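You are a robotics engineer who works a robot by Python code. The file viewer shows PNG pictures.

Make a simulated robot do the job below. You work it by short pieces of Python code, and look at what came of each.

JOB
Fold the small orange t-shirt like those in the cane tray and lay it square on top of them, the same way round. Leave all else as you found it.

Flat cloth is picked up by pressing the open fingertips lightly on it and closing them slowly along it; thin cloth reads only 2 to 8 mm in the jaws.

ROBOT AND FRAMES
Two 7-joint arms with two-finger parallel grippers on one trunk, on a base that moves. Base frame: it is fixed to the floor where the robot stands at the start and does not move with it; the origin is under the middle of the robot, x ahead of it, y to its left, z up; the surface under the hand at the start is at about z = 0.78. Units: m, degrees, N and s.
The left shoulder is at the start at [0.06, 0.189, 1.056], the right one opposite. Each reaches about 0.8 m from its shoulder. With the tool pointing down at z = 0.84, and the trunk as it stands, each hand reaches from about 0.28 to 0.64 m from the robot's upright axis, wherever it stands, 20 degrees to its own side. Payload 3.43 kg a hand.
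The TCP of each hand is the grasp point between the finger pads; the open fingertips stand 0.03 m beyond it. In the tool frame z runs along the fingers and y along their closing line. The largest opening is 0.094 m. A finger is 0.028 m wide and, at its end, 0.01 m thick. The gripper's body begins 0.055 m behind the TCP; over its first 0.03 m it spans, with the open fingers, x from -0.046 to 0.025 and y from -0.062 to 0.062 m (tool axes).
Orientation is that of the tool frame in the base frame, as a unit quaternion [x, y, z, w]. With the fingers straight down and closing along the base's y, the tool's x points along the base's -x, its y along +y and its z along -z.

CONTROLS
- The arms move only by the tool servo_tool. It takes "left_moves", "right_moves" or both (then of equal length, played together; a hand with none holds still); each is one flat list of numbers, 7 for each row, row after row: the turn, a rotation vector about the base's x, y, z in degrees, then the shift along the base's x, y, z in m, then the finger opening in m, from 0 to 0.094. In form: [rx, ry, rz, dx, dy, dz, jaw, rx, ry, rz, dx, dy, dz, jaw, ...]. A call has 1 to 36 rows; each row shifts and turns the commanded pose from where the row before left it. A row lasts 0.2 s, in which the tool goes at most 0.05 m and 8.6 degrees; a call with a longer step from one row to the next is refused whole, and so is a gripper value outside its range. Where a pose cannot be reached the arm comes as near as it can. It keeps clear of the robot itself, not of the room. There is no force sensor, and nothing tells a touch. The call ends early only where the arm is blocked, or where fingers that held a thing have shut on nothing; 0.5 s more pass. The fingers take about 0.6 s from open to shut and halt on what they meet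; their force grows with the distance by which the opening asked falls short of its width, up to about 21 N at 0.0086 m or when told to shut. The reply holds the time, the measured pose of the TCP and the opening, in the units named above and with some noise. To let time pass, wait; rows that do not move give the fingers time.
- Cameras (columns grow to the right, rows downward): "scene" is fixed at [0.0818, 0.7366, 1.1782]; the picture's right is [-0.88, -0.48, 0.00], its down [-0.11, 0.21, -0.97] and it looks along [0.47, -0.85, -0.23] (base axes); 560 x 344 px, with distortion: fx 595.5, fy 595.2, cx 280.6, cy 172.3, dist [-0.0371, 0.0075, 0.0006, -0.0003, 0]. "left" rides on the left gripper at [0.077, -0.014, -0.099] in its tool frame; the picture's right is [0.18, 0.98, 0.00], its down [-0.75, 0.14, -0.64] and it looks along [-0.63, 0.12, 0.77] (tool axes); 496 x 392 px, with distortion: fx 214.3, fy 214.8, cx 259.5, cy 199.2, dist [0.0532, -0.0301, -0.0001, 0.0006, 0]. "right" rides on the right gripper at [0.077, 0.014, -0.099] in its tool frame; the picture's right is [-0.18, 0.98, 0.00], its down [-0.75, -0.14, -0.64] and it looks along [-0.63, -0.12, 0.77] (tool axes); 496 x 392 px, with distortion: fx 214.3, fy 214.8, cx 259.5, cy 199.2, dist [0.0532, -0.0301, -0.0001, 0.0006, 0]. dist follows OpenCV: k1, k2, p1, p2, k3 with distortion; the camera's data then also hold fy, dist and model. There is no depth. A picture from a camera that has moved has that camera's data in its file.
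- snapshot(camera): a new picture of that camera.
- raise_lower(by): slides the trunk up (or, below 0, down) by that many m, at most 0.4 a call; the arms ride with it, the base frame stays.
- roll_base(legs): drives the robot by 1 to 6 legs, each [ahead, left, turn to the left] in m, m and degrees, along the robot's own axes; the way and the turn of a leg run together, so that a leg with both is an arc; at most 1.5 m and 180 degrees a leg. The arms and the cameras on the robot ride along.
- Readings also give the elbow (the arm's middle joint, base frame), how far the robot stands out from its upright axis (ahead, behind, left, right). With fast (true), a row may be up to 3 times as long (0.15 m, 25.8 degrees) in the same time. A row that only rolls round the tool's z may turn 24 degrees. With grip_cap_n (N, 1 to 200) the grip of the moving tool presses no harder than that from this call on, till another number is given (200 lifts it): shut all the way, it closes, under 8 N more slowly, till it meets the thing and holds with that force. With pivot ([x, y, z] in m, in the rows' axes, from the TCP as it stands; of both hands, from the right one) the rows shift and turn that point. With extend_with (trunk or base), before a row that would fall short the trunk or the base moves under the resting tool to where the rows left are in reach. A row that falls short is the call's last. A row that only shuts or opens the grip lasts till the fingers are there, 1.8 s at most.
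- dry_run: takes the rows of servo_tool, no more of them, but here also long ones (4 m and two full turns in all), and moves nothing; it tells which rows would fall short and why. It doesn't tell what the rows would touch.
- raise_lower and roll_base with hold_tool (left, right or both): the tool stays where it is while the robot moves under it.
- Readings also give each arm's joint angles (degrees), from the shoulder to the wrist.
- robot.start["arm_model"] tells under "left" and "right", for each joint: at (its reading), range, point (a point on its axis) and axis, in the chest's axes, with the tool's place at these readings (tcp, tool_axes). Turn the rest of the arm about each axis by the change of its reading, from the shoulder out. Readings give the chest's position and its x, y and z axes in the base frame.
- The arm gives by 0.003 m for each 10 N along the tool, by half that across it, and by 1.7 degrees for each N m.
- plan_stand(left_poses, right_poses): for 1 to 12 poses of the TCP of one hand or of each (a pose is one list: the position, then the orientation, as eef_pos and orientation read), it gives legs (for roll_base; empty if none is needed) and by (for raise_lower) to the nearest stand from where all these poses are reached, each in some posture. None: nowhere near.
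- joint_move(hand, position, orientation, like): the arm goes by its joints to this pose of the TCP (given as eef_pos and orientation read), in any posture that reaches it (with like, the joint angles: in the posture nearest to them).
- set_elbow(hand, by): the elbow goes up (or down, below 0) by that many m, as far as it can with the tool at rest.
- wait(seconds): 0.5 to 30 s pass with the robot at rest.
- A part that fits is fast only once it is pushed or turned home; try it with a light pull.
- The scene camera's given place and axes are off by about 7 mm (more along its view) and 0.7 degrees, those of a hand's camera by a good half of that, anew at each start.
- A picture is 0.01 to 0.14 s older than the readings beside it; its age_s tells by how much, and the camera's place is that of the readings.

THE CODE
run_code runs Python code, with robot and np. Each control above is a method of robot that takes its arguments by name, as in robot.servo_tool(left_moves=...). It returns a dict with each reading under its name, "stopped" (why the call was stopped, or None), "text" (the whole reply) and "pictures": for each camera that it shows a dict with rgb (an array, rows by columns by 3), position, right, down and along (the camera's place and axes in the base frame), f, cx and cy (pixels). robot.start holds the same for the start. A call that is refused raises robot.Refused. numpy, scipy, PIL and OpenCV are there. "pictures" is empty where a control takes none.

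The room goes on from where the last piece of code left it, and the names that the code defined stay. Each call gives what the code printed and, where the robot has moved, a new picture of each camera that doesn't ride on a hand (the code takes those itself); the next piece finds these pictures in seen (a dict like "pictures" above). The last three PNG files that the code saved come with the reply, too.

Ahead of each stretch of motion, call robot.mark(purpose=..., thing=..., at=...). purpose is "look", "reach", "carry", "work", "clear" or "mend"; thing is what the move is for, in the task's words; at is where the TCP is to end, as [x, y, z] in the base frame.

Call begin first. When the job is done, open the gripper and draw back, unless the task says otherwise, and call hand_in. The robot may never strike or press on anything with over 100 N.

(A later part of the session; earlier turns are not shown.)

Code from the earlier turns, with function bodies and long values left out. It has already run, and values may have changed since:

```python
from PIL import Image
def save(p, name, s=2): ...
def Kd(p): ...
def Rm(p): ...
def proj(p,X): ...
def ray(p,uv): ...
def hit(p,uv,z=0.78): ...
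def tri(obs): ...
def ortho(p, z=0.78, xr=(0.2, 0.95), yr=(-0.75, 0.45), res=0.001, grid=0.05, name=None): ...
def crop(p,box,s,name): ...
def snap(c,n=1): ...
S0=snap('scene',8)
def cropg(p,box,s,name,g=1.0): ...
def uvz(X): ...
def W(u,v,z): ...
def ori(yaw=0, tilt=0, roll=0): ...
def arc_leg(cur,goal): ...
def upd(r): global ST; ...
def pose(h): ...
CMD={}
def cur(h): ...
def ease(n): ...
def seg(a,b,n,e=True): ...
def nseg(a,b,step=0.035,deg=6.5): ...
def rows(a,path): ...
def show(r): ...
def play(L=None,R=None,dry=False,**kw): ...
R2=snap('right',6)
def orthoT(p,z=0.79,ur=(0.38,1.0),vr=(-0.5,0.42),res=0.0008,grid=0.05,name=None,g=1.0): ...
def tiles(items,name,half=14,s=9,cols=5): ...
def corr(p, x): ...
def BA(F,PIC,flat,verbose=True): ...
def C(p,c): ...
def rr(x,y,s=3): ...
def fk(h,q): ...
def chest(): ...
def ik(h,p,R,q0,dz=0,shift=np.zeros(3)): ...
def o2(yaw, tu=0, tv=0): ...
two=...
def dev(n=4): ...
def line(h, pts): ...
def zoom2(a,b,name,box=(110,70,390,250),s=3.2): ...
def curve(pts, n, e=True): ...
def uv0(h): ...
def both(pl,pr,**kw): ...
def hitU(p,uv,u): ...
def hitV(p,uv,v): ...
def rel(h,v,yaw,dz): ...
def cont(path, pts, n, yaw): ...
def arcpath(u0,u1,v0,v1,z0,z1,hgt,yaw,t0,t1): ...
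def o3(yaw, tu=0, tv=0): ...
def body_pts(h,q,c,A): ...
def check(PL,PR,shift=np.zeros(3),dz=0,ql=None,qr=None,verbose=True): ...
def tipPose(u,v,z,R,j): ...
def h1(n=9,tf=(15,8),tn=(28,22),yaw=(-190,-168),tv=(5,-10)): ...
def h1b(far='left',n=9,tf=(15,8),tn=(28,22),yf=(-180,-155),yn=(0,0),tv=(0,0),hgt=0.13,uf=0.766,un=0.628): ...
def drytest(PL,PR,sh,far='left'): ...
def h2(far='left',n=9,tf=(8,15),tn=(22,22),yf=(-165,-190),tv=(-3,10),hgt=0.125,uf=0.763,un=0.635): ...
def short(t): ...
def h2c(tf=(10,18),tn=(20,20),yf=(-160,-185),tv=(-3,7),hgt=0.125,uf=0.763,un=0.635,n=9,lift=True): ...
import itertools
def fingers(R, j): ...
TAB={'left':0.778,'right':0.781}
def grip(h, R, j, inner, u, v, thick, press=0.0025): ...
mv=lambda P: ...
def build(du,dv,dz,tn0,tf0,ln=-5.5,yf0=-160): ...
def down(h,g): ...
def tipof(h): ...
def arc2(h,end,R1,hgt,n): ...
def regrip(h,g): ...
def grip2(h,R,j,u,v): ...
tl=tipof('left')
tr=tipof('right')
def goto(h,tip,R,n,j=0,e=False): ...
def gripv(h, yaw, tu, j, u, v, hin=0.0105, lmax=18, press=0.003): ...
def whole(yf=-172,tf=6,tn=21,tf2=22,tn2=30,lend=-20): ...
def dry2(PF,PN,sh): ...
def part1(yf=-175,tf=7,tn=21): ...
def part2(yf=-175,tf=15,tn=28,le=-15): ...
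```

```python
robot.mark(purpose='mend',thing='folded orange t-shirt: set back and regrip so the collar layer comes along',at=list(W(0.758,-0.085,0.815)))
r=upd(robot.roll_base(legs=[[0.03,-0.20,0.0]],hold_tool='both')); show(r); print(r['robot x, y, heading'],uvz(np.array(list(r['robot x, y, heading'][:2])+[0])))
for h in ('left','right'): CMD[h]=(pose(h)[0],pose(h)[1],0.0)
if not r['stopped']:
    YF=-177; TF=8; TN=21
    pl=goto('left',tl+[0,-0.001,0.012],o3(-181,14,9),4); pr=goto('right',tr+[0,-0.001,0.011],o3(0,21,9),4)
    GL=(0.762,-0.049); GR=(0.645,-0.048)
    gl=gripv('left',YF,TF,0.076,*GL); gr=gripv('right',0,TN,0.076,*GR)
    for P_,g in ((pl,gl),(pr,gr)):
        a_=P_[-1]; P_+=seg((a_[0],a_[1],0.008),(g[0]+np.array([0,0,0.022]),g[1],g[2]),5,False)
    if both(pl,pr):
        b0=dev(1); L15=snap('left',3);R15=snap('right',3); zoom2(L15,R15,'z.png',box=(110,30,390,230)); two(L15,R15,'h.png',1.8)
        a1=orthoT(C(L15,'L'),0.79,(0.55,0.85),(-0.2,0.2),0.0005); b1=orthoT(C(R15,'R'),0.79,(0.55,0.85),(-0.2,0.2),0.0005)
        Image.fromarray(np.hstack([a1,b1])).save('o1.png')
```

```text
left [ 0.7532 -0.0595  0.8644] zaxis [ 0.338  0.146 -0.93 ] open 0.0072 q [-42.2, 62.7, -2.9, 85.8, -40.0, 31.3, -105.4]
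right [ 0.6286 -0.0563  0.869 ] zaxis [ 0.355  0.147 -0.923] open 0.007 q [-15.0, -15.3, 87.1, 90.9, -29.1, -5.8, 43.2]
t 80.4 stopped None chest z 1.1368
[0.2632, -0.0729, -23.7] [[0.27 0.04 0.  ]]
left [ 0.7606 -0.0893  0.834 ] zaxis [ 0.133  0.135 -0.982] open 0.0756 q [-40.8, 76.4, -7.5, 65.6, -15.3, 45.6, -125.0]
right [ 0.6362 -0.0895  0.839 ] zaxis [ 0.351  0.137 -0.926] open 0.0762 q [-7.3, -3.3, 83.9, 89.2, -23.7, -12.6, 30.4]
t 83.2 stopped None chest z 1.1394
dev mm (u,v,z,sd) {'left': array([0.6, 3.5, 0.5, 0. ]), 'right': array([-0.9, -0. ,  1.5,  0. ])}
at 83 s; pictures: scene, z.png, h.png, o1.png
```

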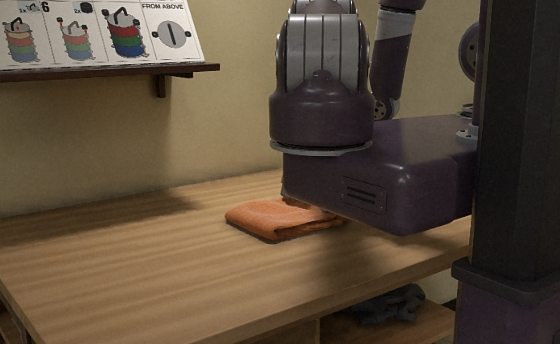

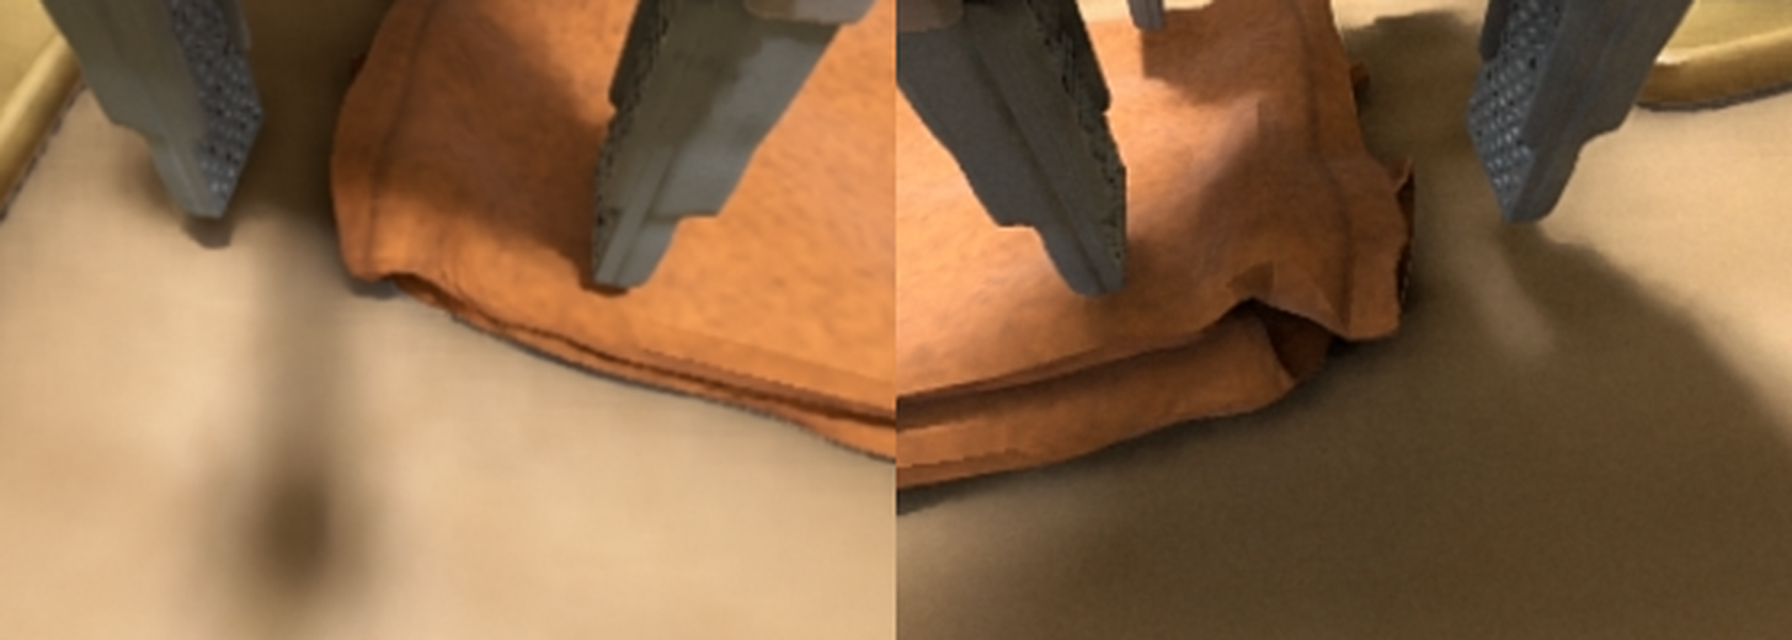

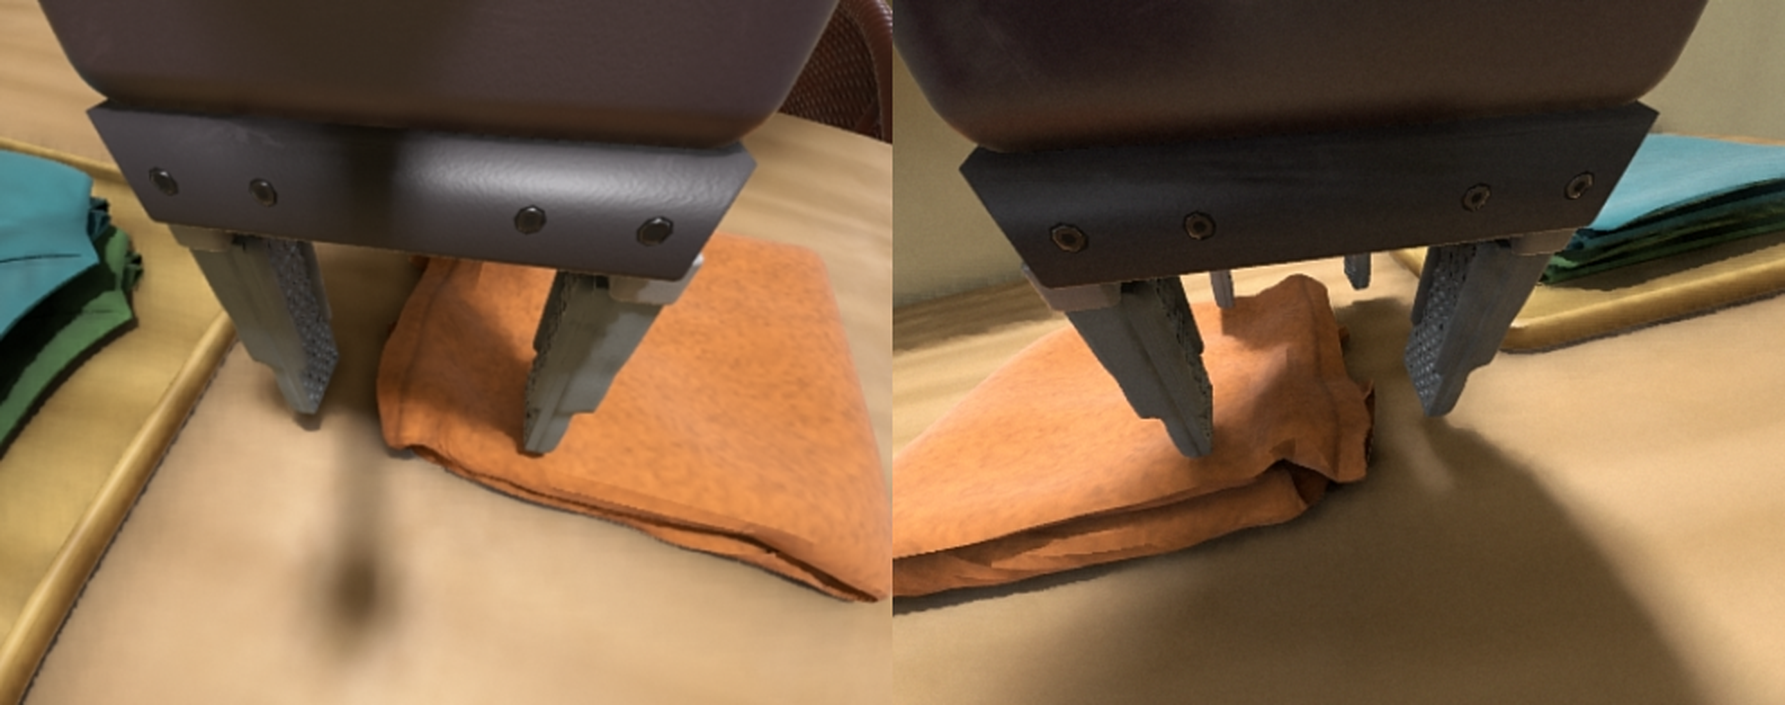

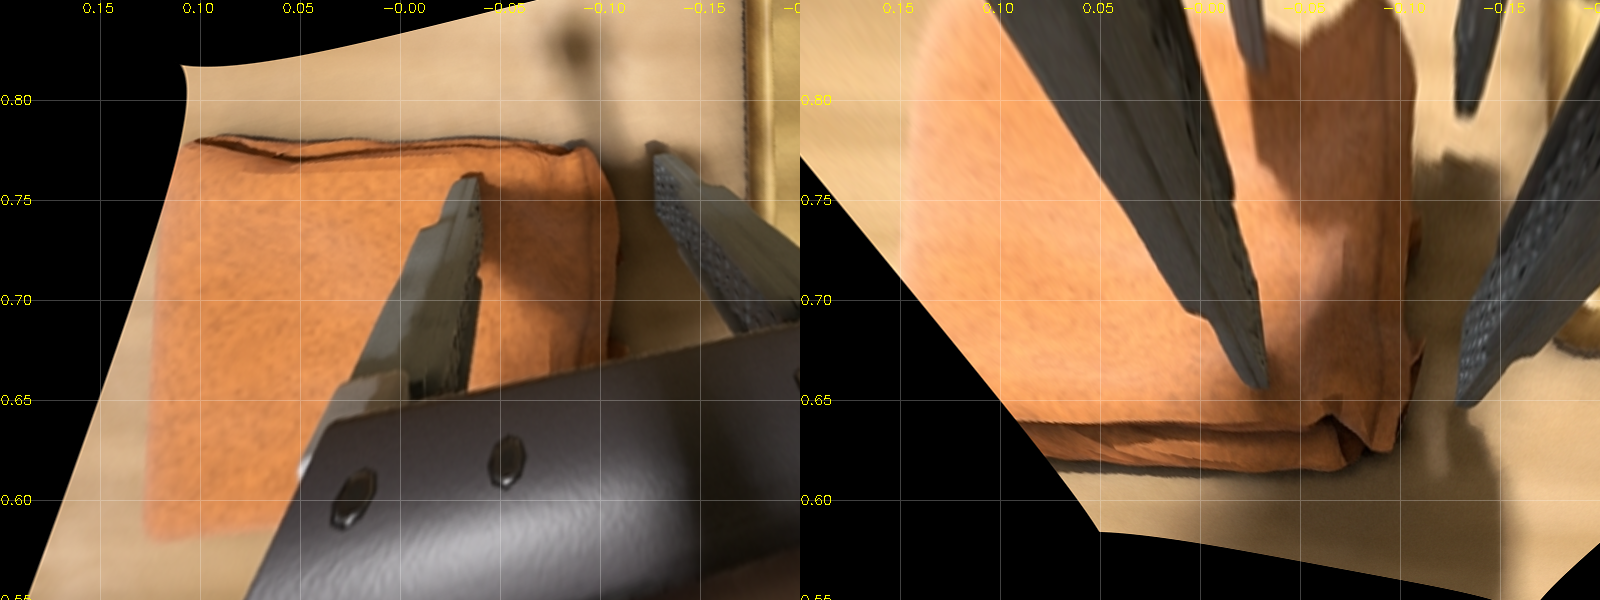

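```python
print(r['text'][:400])
GL=(0.762,-0.044); GR=(0.645,-0.042)
js=[0.068,0.060,0.052,0.044,0.037,0.030,0.024,0.018,0.012,0.0,0.0]
for TF in (8,12,16):
    gl=gripv('left',YF,TF,0.076,*GL); gr=gripv('right',0,TN,0.076,*GR)
    pl=seg(cur('left'),gl,4,False); pr=seg(cur('right'),gr,4,False)
    cl=[gripv('left',YF,TF,j,*GL) for j in js]; cr=[gripv('right',0,TN,j,*GR) for j in js]
    ll=[tipPose(0.762,-0.04,0.85,o3(YF,TF,12),0)]; lr=[tipPose(0.645,-0.04,0.85,o3(0,TN,12),0)]
    print(TF,short(robot.dry_run(left_moves=rows(cur('left'),pl+cl+ll),right_moves=rows(cur('right'),pr+cr+lr))['text']))
```

```text
time_s: 80.4
left_eef_pos: [0.6639, -0.3607, 0.8644]
left_orientation: [0.958, -0.216, 0.183, -0.039]
left_opening: 0.0072
left_joint angles: [-42.2, 62.7, -2.9, 85.8, -40.0, 31.3, -105.4]
left_elbow: [0.514, -0.1929, 1.26]
right_eef_pos: [0.5514, -0.3071, 0.869]
right_orientation: [0.191, 0.962, 0.033, 0.193]
right_opening: 0.007
right_joint angles: [-15.0, -15.3, 87.1, 90.9, -29.1, -5.8, 43.2]
r
8 every row is in reach
12 every row is in reach
16 every row is in reach
at 83 s; pictures: scene
```

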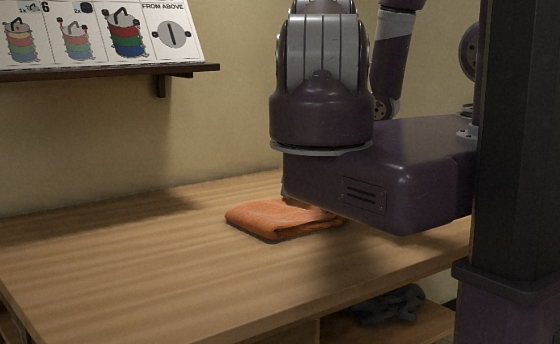

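```python
print(r['text'][400:])
TF=8
gl=gripv('left',YF,TF,0.076,*GL); gr=gripv('right',0,TN,0.076,*GR)
if both(seg(cur('left'),gl,3,False),seg(cur('right'),gr,3,False)):
    dev(1); L16=snap('left',2);R16=snap('right',2); zoom2(L16,R16,'z.png',box=(110,50,390,250))
```

```text
ight_elbow: [0.3592, -0.2868, 1.3071]
trunk travel left (down, up): [-0.709, 0.281]
robot x, y, heading: [0.2632, -0.0729, -23.7]
stands out: [0.54, 0.25, 0.28, 0.27]
chest position: [0.2632, -0.0728, 1.1368]
chest axes: [[0.9153, -0.4029, -0.0013], [0.4029, 0.9153, 0.0005], [0.001, -0.0009, 1.0]]
cut short: leg 1
left [ 0.7608 -0.0851  0.8146] zaxis [ 0.136  0.132 -0.982] open 0.0754 q [-40.4, 78.5, -6.8, 64.6, -15.7, 43.8, -124.8]
right [ 0.6366 -0.0837  0.8201] zaxis [ 0.355  0.13  -0.926] open 0.0762 q [-9.0, 1.6, 84.5, 86.0, -16.3, -14.5, 24.4]
t 84.2 stopped None chest z 1.1384
dev mm (u,v,z,sd) {'left': array([0.6, 3.2, 2.9, 0. ]), 'right': array([-0.7,  0.4,  4.3,  0. ])}
at 87 s; pictures: scene, z.png
```

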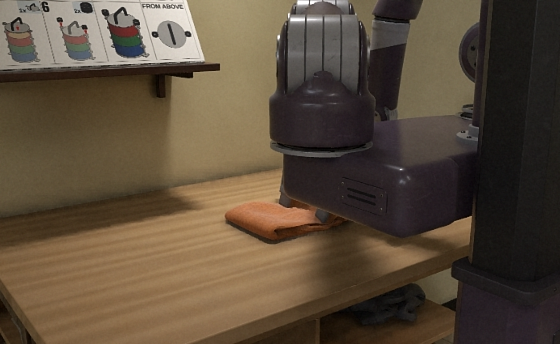

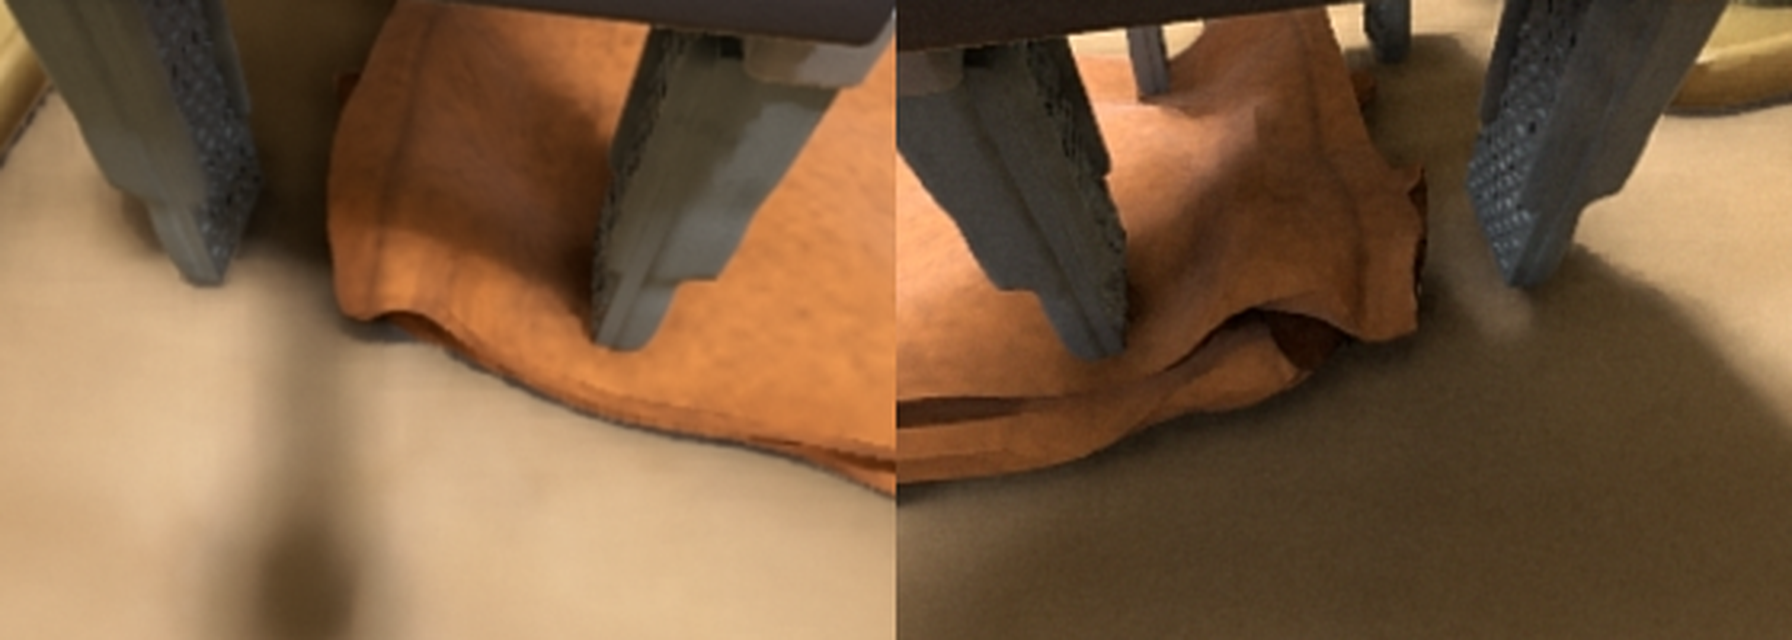

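```python
cl=[gripv('left',YF,TF,j,*GL,press=0.0035) for j in js]; cr=[gripv('right',0,TN,j,*GR,press=0.0035) for j in js]
if both(cl,cr):
    dev(1); L17=snap('left',2);R17=snap('right',2); zoom2(L17,R17,'z.png',box=(110,50,390,250))
```

```text
left [ 0.7578 -0.0587  0.8139] zaxis [ 0.135  0.312 -0.94 ] open 0.0108 q [-41.4, 80.9, -7.1, 61.2, -23.6, 53.6, -119.2]
right [ 0.6352 -0.0567  0.8178] zaxis [ 0.343  0.316 -0.885] open 0.0084 q [-6.2, 11.5, 75.2, 91.1, -38.8, -26.0, 42.1]
t 96.6 stopped None chest z 1.1383
dev mm (u,v,z,sd) {'left': array([-1. ,  1.5,  5.1,  0. ]), 'right': array([-1.6, -0.9,  3.7,  0. ])}
at 97 s; pictures: scene, z.png
```

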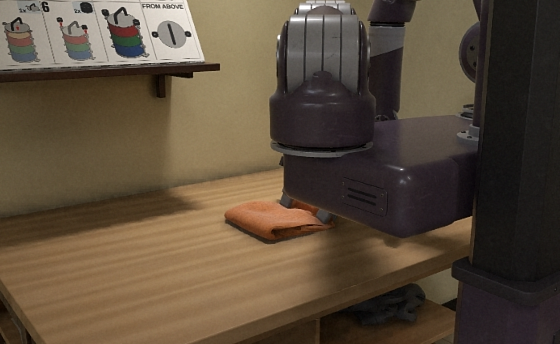

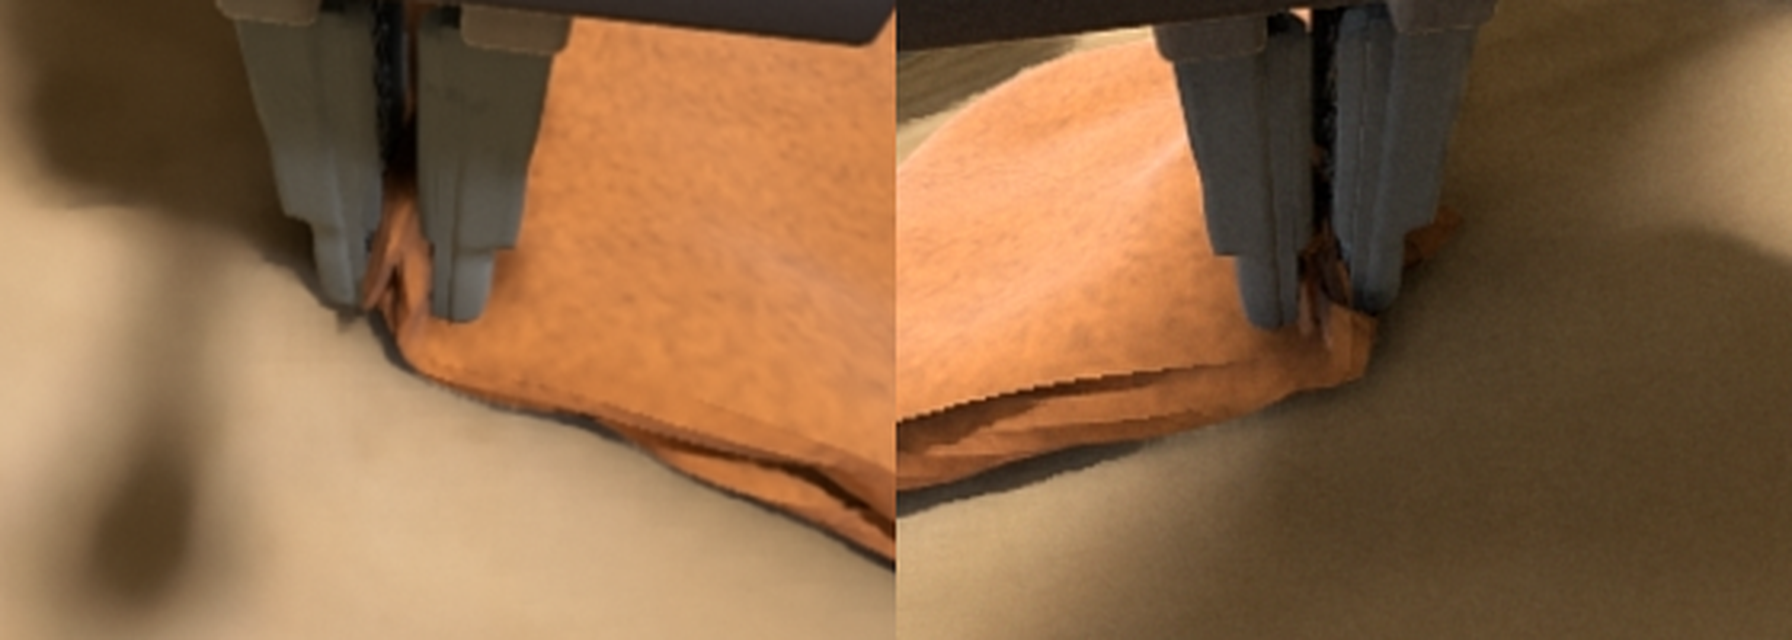

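```python
tl=tipof('left'); tr=tipof('right'); print(tl,tr)
pl=goto('left',tl+[0,0.008,0.052],o3(YF,TF,13),4); pr=goto('right',tr+[0,0.008,0.05],o3(0,TN,13),4)
robot.mark(purpose='carry',thing='folded orange t-shirt onto the stack in the cane tray',at=list(W(0.86,-0.27,0.87)))
if both(pl,pr):
    L18=snap('left',2);R18=snap('right',2); zoom2(L18,R18,'z.png',box=(110,30,390,230)); two(L18,R18,'h.png',1.8)
```

```text
[ 0.76256865 -0.04969852  0.78172513] [ 0.64566445 -0.04770634  0.78842783]
left [ 0.758  -0.0476  0.8629] zaxis [ 0.138  0.228 -0.964] open 0.0099 q [-39.2, 68.6, -5.2, 73.8, -21.2, 46.9, -122.1]
right [ 0.6358 -0.0464  0.8659] zaxis [ 0.345  0.232 -0.91 ] open 0.008 q [-12.9, 0.1, 71.4, 99.2, -31.2, -16.3, 42.7]
t 98.0 stopped None chest z 1.1383
at 98 s; pictures: scene, z.png, h.png
```

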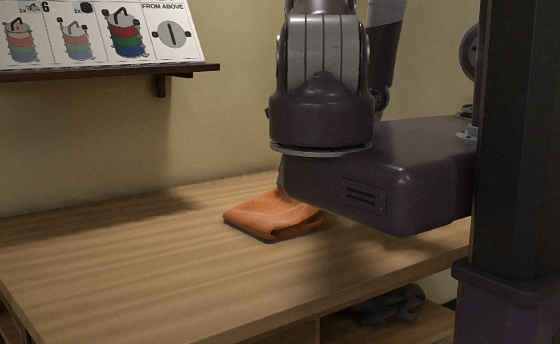

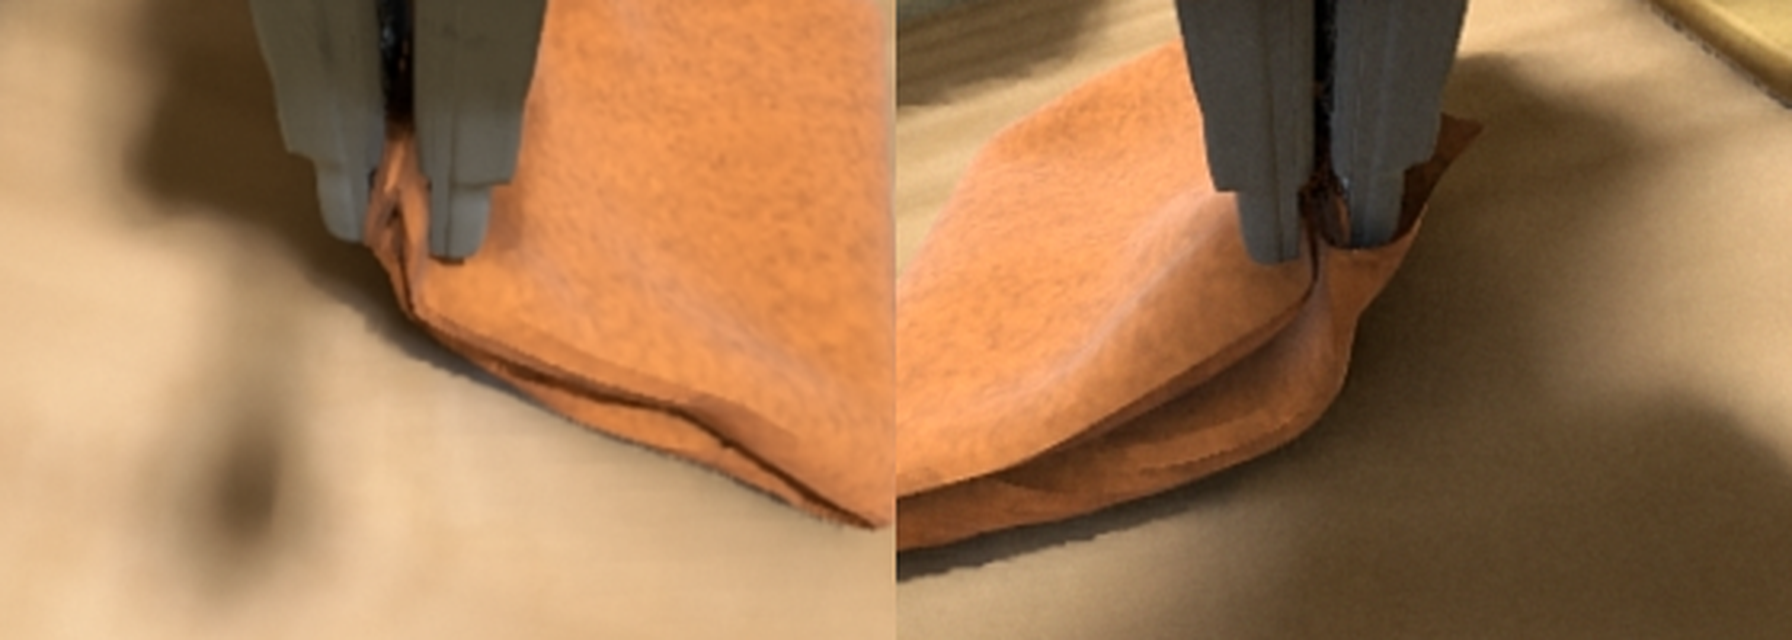

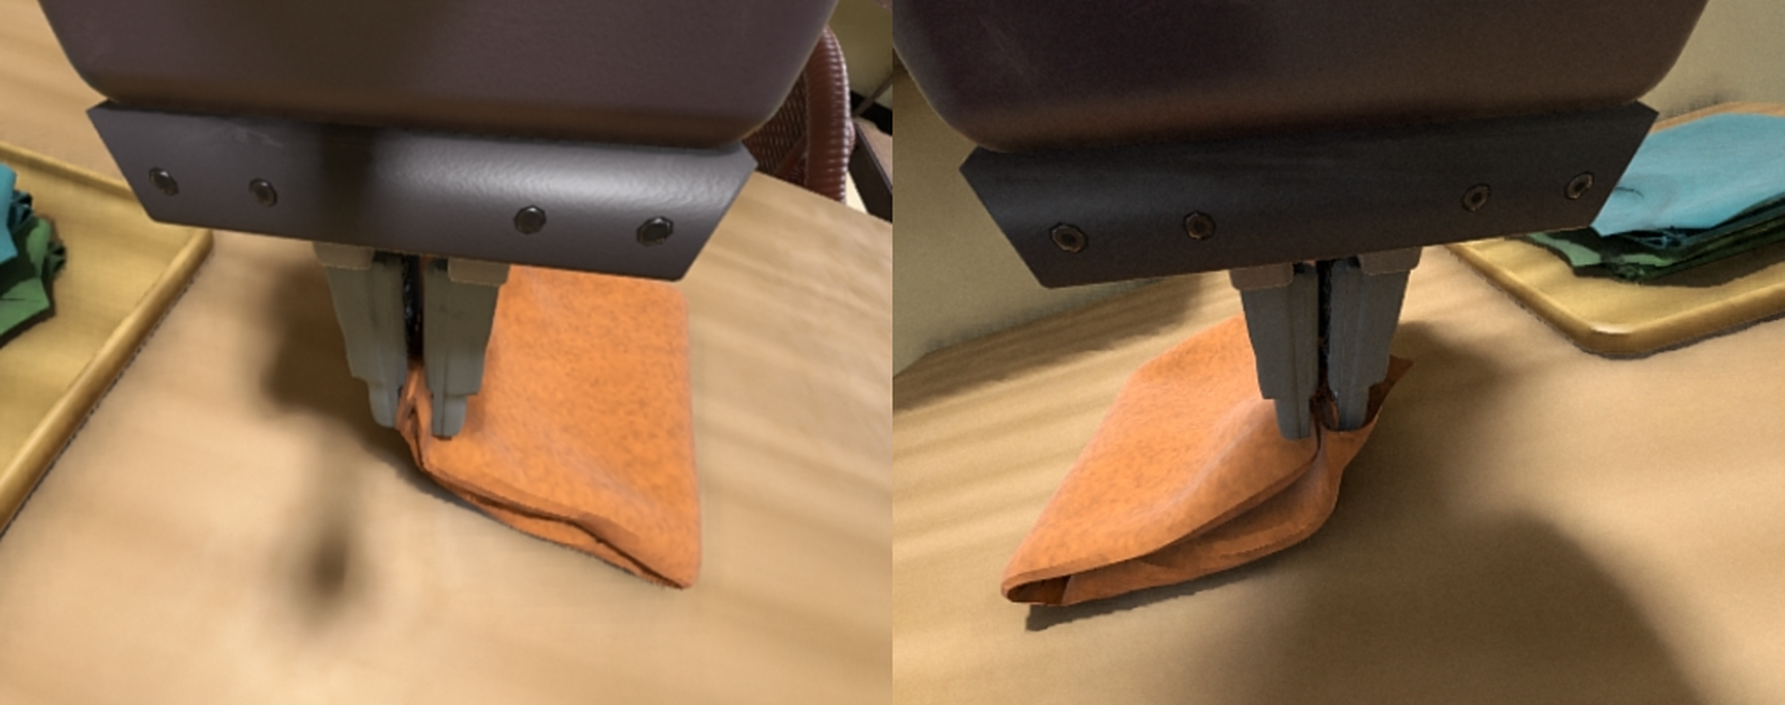

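```python
def part2(yf=-170,tf=15,tn=28,le=-10):
    PF=[];PN=[]
    for v,z,l,e in [(-0.42,1.015,0,5),(-0.425,0.995,0,5),(-0.38,0.96,-2,3),(-0.32,0.91,le/2,0),(-0.275,0.85,le,0),(-0.235,0.875,le,0)]:
        PF.append(tipPose(0.87,v,z,o3(yf,tf+e,l),0.01)); PN.append(tipPose(0.753,v,z,o3(0,tn+e,l),0.01))
    return PF,PN
for dv,dz,tf,tn,yf in itertools.product((-0.28,-0.32),(0.05,0.10),(16,21),(30,),(-177,-168)):
    zt=1.035-dz
    A_=[tipPose(0.762,-0.04,zt,o3(YF,TF+3,0),0)]; B_=[tipPose(0.645,-0.04,zt,o3(0,TN+2,0),0)]
    C_,D_=part2(tf=tf,tn=tn+(tf-16),yf=yf); s2=W(0.017,dv,dz)
    t=robot.dry_run(left_moves=rows(cur('left'),A_+[(p-s2,R,j) for p,R,j in C_]),right_moves=rows(cur('right'),B_+[(p-s2,R,j) for p,R,j in D_]))['text']
    print(dv,dz,tf,yf,short(t)[:240])
```

```text
-0.28 0.05 16 -177 left hand would fall short: row 2 (row 2: joint 6 at its end (1 is at the shoulder); short by 0.005 m and 0.0 degrees)
-0.28 0.05 16 -168 left hand would fall short: row 2 (row 2: joint 6 at its end (1 is at the shoulder); short by 0.005 m and 0.0 degrees)
-0.28 0.05 21 -177 right hand would fall short: row 2, 3 (row 2: joint 2, 5 at its end (1 is at the shoulder); short by 0.009 m and 1.0 degrees; the last pose is in reach with the trunk moved by 0.05 m)
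-0.28 0.05 21 -168 right hand would fall short: row 2, 3 (row 2: joint 2, 5 at its end (1 is at the shoulder); short by 0.009 m and 1.0 degrees; the last pose is in reach with the trunk moved by 0.05 m)
-0.28 0.1 16 -177 every row is in reach
-0.28 0.1 16 -168 every row is in reach
-0.28 0.1 21 -177 left hand would fall short: row 7 (row 7: joint 3, 7 at its end (1 is at the shoulder); short by 0.013 m and 1.0 degrees)
-0.28 0.1 21 -168 every row is in reach
-0.32 0.05 16 -177 every row is in reach
-0.32 0.05 16 -168 every row is in reach
-0.32 0.05 21 -177 every row is in reach
-0.32 0.05 21 -168 every row is in reach
-0.32 0.1 16 -177 right hand would fall short: row 7 (row 7: the arm would meet the other arm; short by 0.004 m and 0.0 degrees)
-0.32 0.1 16 -168 right hand would fall short: row 7 (row 7: the arm would meet the other arm; short by 0.037 m and 0.0 degrees)
-0.32 0.1 21 -177 left hand would fall short: row 6 (row 6: joint 7 at its end (1 is at the shoulder); short by 0.018 m and 1.0 degrees)
-0.32 0.1 21 -168 every row is in reach
at 98 s; pictures: scene
```

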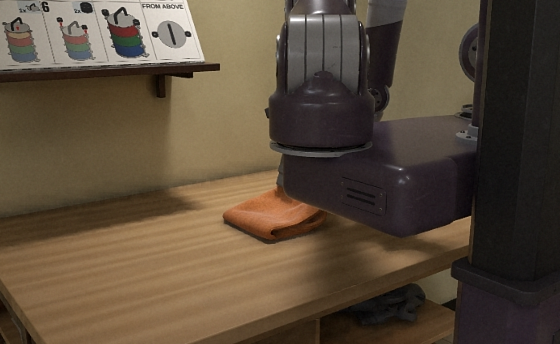

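```python
pl=goto('left',(0.7626,-0.036,0.963),o3(YF,TF+3,0),8,e=True); pr=goto('right',(0.6457,-0.036,0.968),o3(0,TN+2,0),8,e=True)
if both(pl,pr):
    keep=dict(CMD)
    r=upd(robot.raise_lower(by=0.07)); show(r)
    for h in ('left','right'): CMD[h]=(pose(h)[0],pose(h)[1],0.0)
    L19=snap('left',3);R19=snap('right',3);S19=snap('scene',3); two(L19,R19,'h.png',1.8); cropg(S19,(180,60,460,280),5,'s.png',0.8)
```

```text
left [ 0.7568 -0.0351  0.9925] zaxis [ 0.188  0.    -0.982] open 0.0099 q [-34.5, 43.8, -1.1, 88.2, -9.4, 40.5, -136.1]
right [ 0.6346 -0.0359  0.9958] zaxis [ 0.392  0.006 -0.92 ] open 0.0078 q [-26.2, -12.1, 46.9, 115.6, -48.9, 13.0, 72.6]
t 100.1 stopped None chest z 1.1372
left [ 0.7568 -0.0346  1.0616] zaxis [ 0.188  0.002 -0.982] open 0.0099 q [-34.5, 43.8, -1.1, 88.3, -9.5, 40.3, -136.1]
right [ 0.6349 -0.0357  1.0655] zaxis [ 0.391  0.005 -0.92 ] open 0.0078 q [-26.2, -12.1, 47.0, 115.5, -49.1, 13.0, 72.9]
t 101.8 stopped None chest z 1.2071
at 106 s; pictures: scene, h.png, s.png
```

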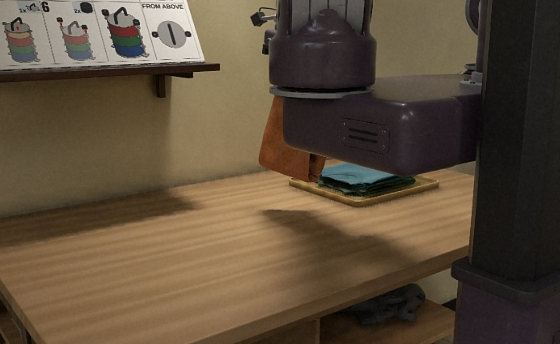

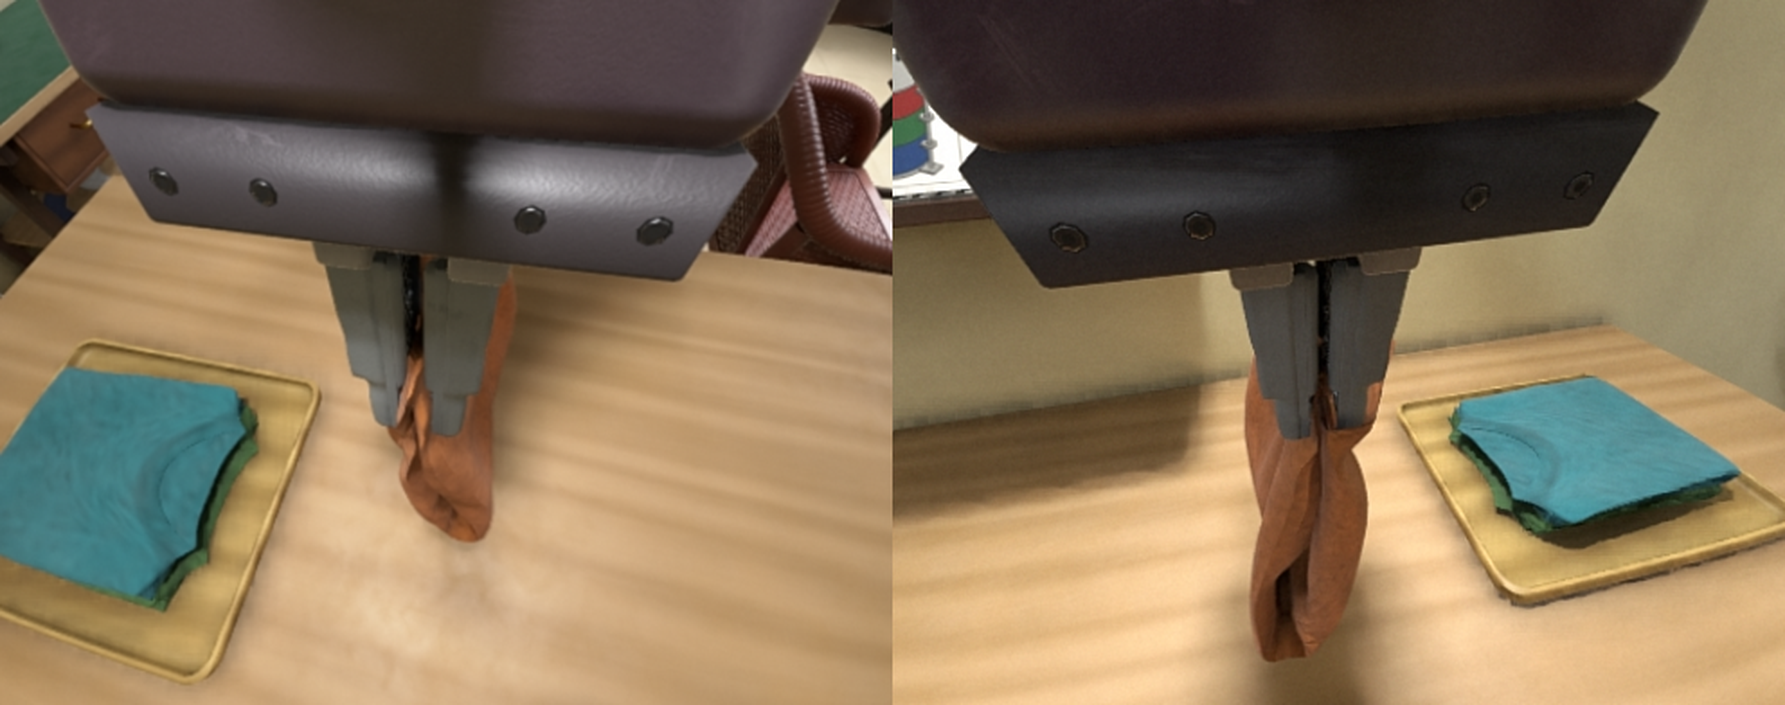

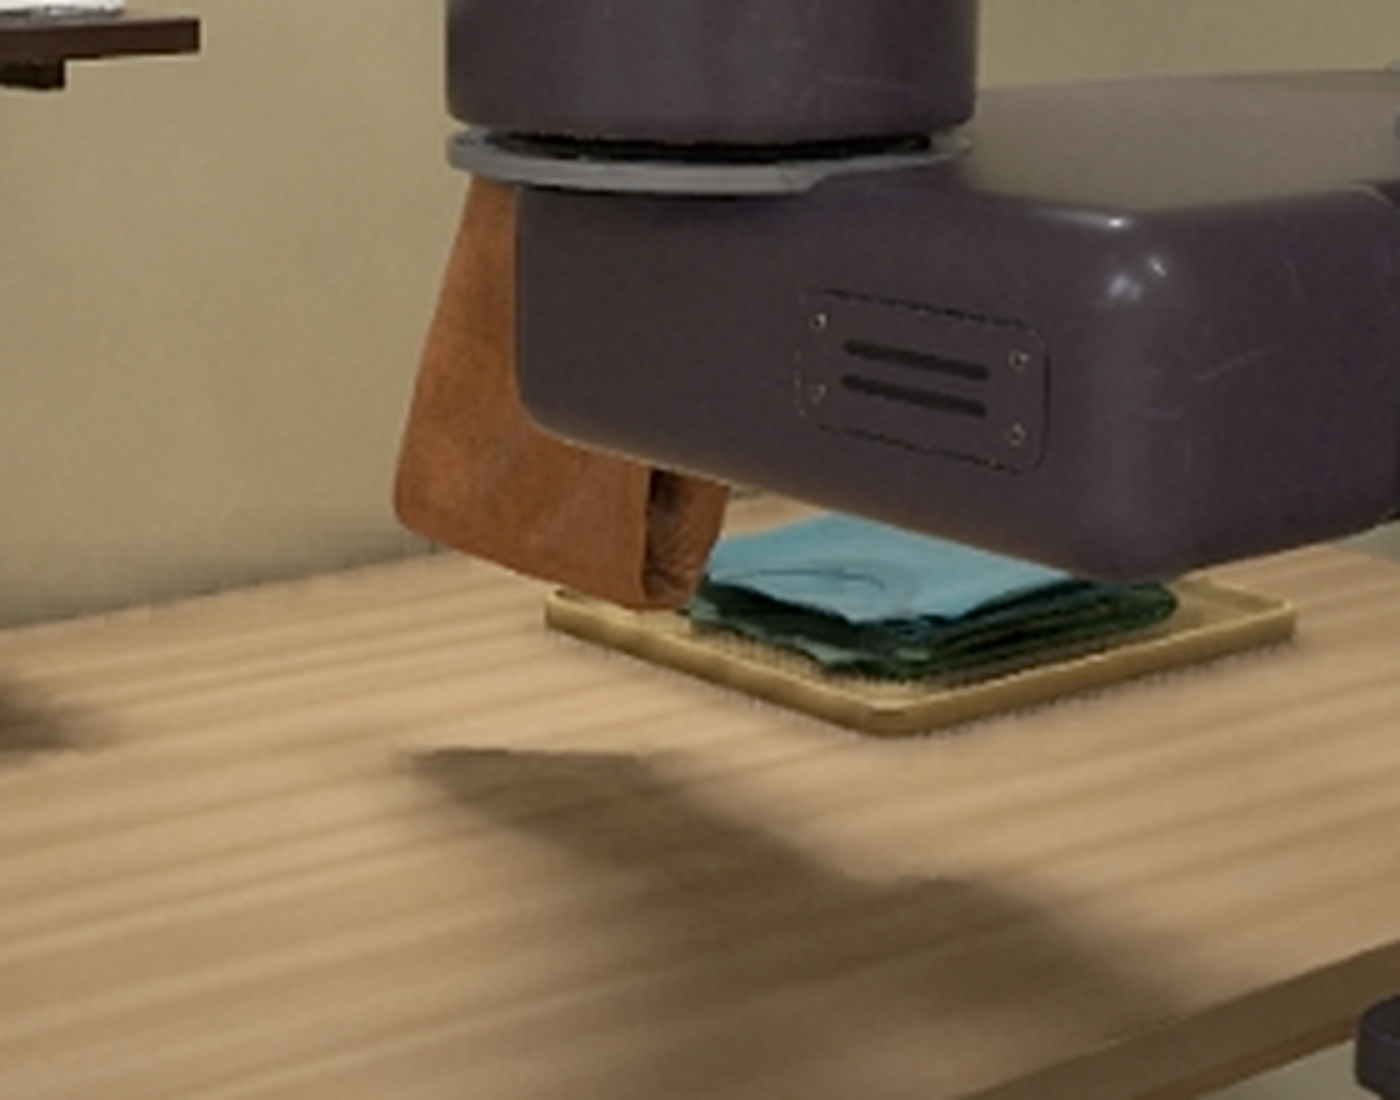

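```python
def up(p,name,box=None,s=4):
    im=Image.fromarray(p['rgb'][::-1,::-1])
    if box: im=im.crop(box)
    im.resize((im.width*s,im.height*s),Image.LANCZOS).save(name)
Lc=C(L19,'L');Rc=C(R19,'R');R2c=C(R2,'R');Sc=C(S0,'S')
l=lambda x,y:rr(x,y,1.8); r_=lambda x,y:rr(x-893,y,1.8)
for k,o in {'colN':[(Lc,l(246,431)),(Rc,r_(1511,497)),(R2c,rr(640,960))],'colF':[(Lc,l(196,545)),(Rc,r_(1456,429)),(R2c,rr(580,753))],
 'shN':[(Lc,l(234,390)),(Rc,r_(1567,526)),(R2c,rr(770,1035))],'shF':[(Lc,l(137,595)),(Rc,r_(1464,403)),(R2c,rr(608,683))],
 'foldN':[(Lc,l(67,368)),(Rc,r_(1738,470)),(R2c,rr(1232,795))],'foldF':[(Rc,r_(1598,377)),(Sc,(370,158))],
 'pk near bottom':[(Rc,r_(1285,660)),(C(S19,'S'),(180+660/5,60+605/5))],'pk far bottom':[(Lc,l(468,540)),(C(S19,'S'),(180+408/5,60+525/5))]}.items():
    X,e=tri(o); print(k,uvz(X)[0],[x.tolist() for x in e])
a1=orthoT(Lc,0.828,(0.65,0.95),(-0.5,-0.15),0.0005,g=0.8); b1=orthoT(Rc,0.828,(0.65,0.95),(-0.5,-0.15),0.0005,g=0.8)
Image.fromarray(np.hstack([a1,b1])).save('o1.png'); print(tipof('left'),tipof('right'))
```

```text
colN [ 0.749 -0.219  0.824] [[1.3, -1.6], [-3.1, -0.2], [5.0, -3.7]]
colF [ 0.845 -0.216  0.825] [[2.4, -2.2], [-2.6, -0.1], [4.2, -2.9]]
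shN [ 0.713 -0.247  0.826] [[-0.0, -1.7], [-3.9, 1.5], [3.9, -6.0]]
shF [ 0.883 -0.24   0.83 ] [[1.8, -0.3], [-0.1, 0.2], [1.0, -1.6]]
foldN [ 0.727 -0.425  0.83 ] [[-0.1, -0.1], [-2.0, 0.4], [2.6, -0.8]]
foldF [ 0.887 -0.421  0.832] [[-1.3, -0.2], [-0.9, 0.1]]
pk near bottom [ 0.633 -0.005  0.887] [[-2.3, -2.6], [-1.4, -0.6]]
pk far bottom [ 0.792 -0.001  0.888] [[-0.1, -0.1], [0.1, 0.0]]
[ 0.76242583 -0.03451454  1.03213405] [ 0.64667254 -0.03557797  1.03789424]
at 106 s; pictures: o1.png
```

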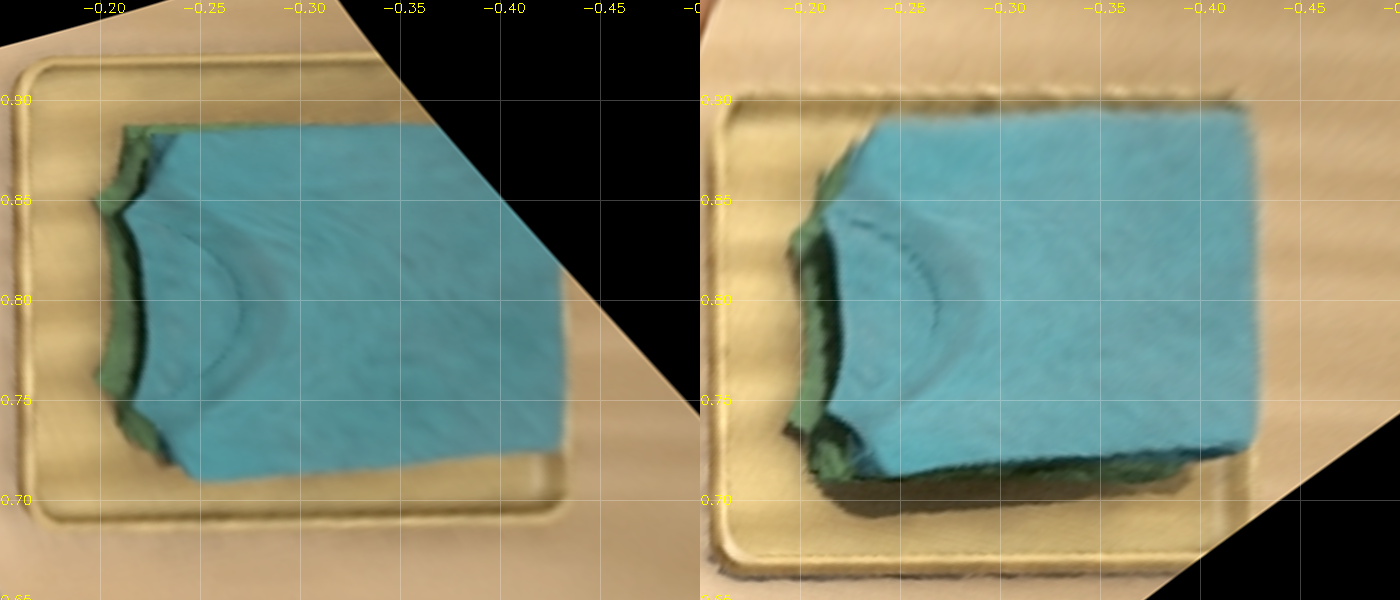

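```python
r=upd(robot.roll_base(legs=[[0.015,-0.31,0.0]])); show(r); print(r['robot x, y, heading'],uvz(np.array(list(r['robot x, y, heading'][:2])+[0])),r['text'][-60:])
for h in ('left','right'): CMD[h]=(pose(h)[0],pose(h)[1],0.0)
L20=snap('left',3);R20=snap('right',3);S20=snap('scene',3); two(L20,R20,'h.png',1.8); cropg(S20,(240,40,480,240),6,'s.png',0.8)
a1=orthoT(C(L20,'L'),0.828,(0.62,0.95),(-0.5,-0.15),0.0005,g=0.8); b1=orthoT(C(R20,'R'),0.828,(0.62,0.95),(-0.5,-0.15),0.0005,g=0.8)
Image.fromarray(np.hstack([a1,b1])).save('o1.png'); print(tipof('left'),tipof('right'))
```

```text
left [ 0.7725 -0.3427  1.0624] zaxis [ 0.19   0.    -0.982] open 0.0099 q [-34.6, 43.7, -1.1, 88.4, -9.5, 40.4, -136.0]
right [ 0.6508 -0.3433  1.0654] zaxis [ 0.391  0.007 -0.92 ] open 0.0078 q [-26.2, -12.1, 46.9, 115.6, -49.0, 13.0, 72.8]
t 112.7 stopped None chest z 1.2071
[0.153, -0.3575, -23.9] [[ 0.285 -0.264  0.   ]]  -0.0013], [0.4042, 0.9147, 0.0015], [0.0006, -0.0018, 1.0]]
[ 0.77819144 -0.34272185  1.0329474 ] [ 0.66251708 -0.34307027  1.03778884]
at 115 s; pictures: scene, h.png, s.png, o1.png
```

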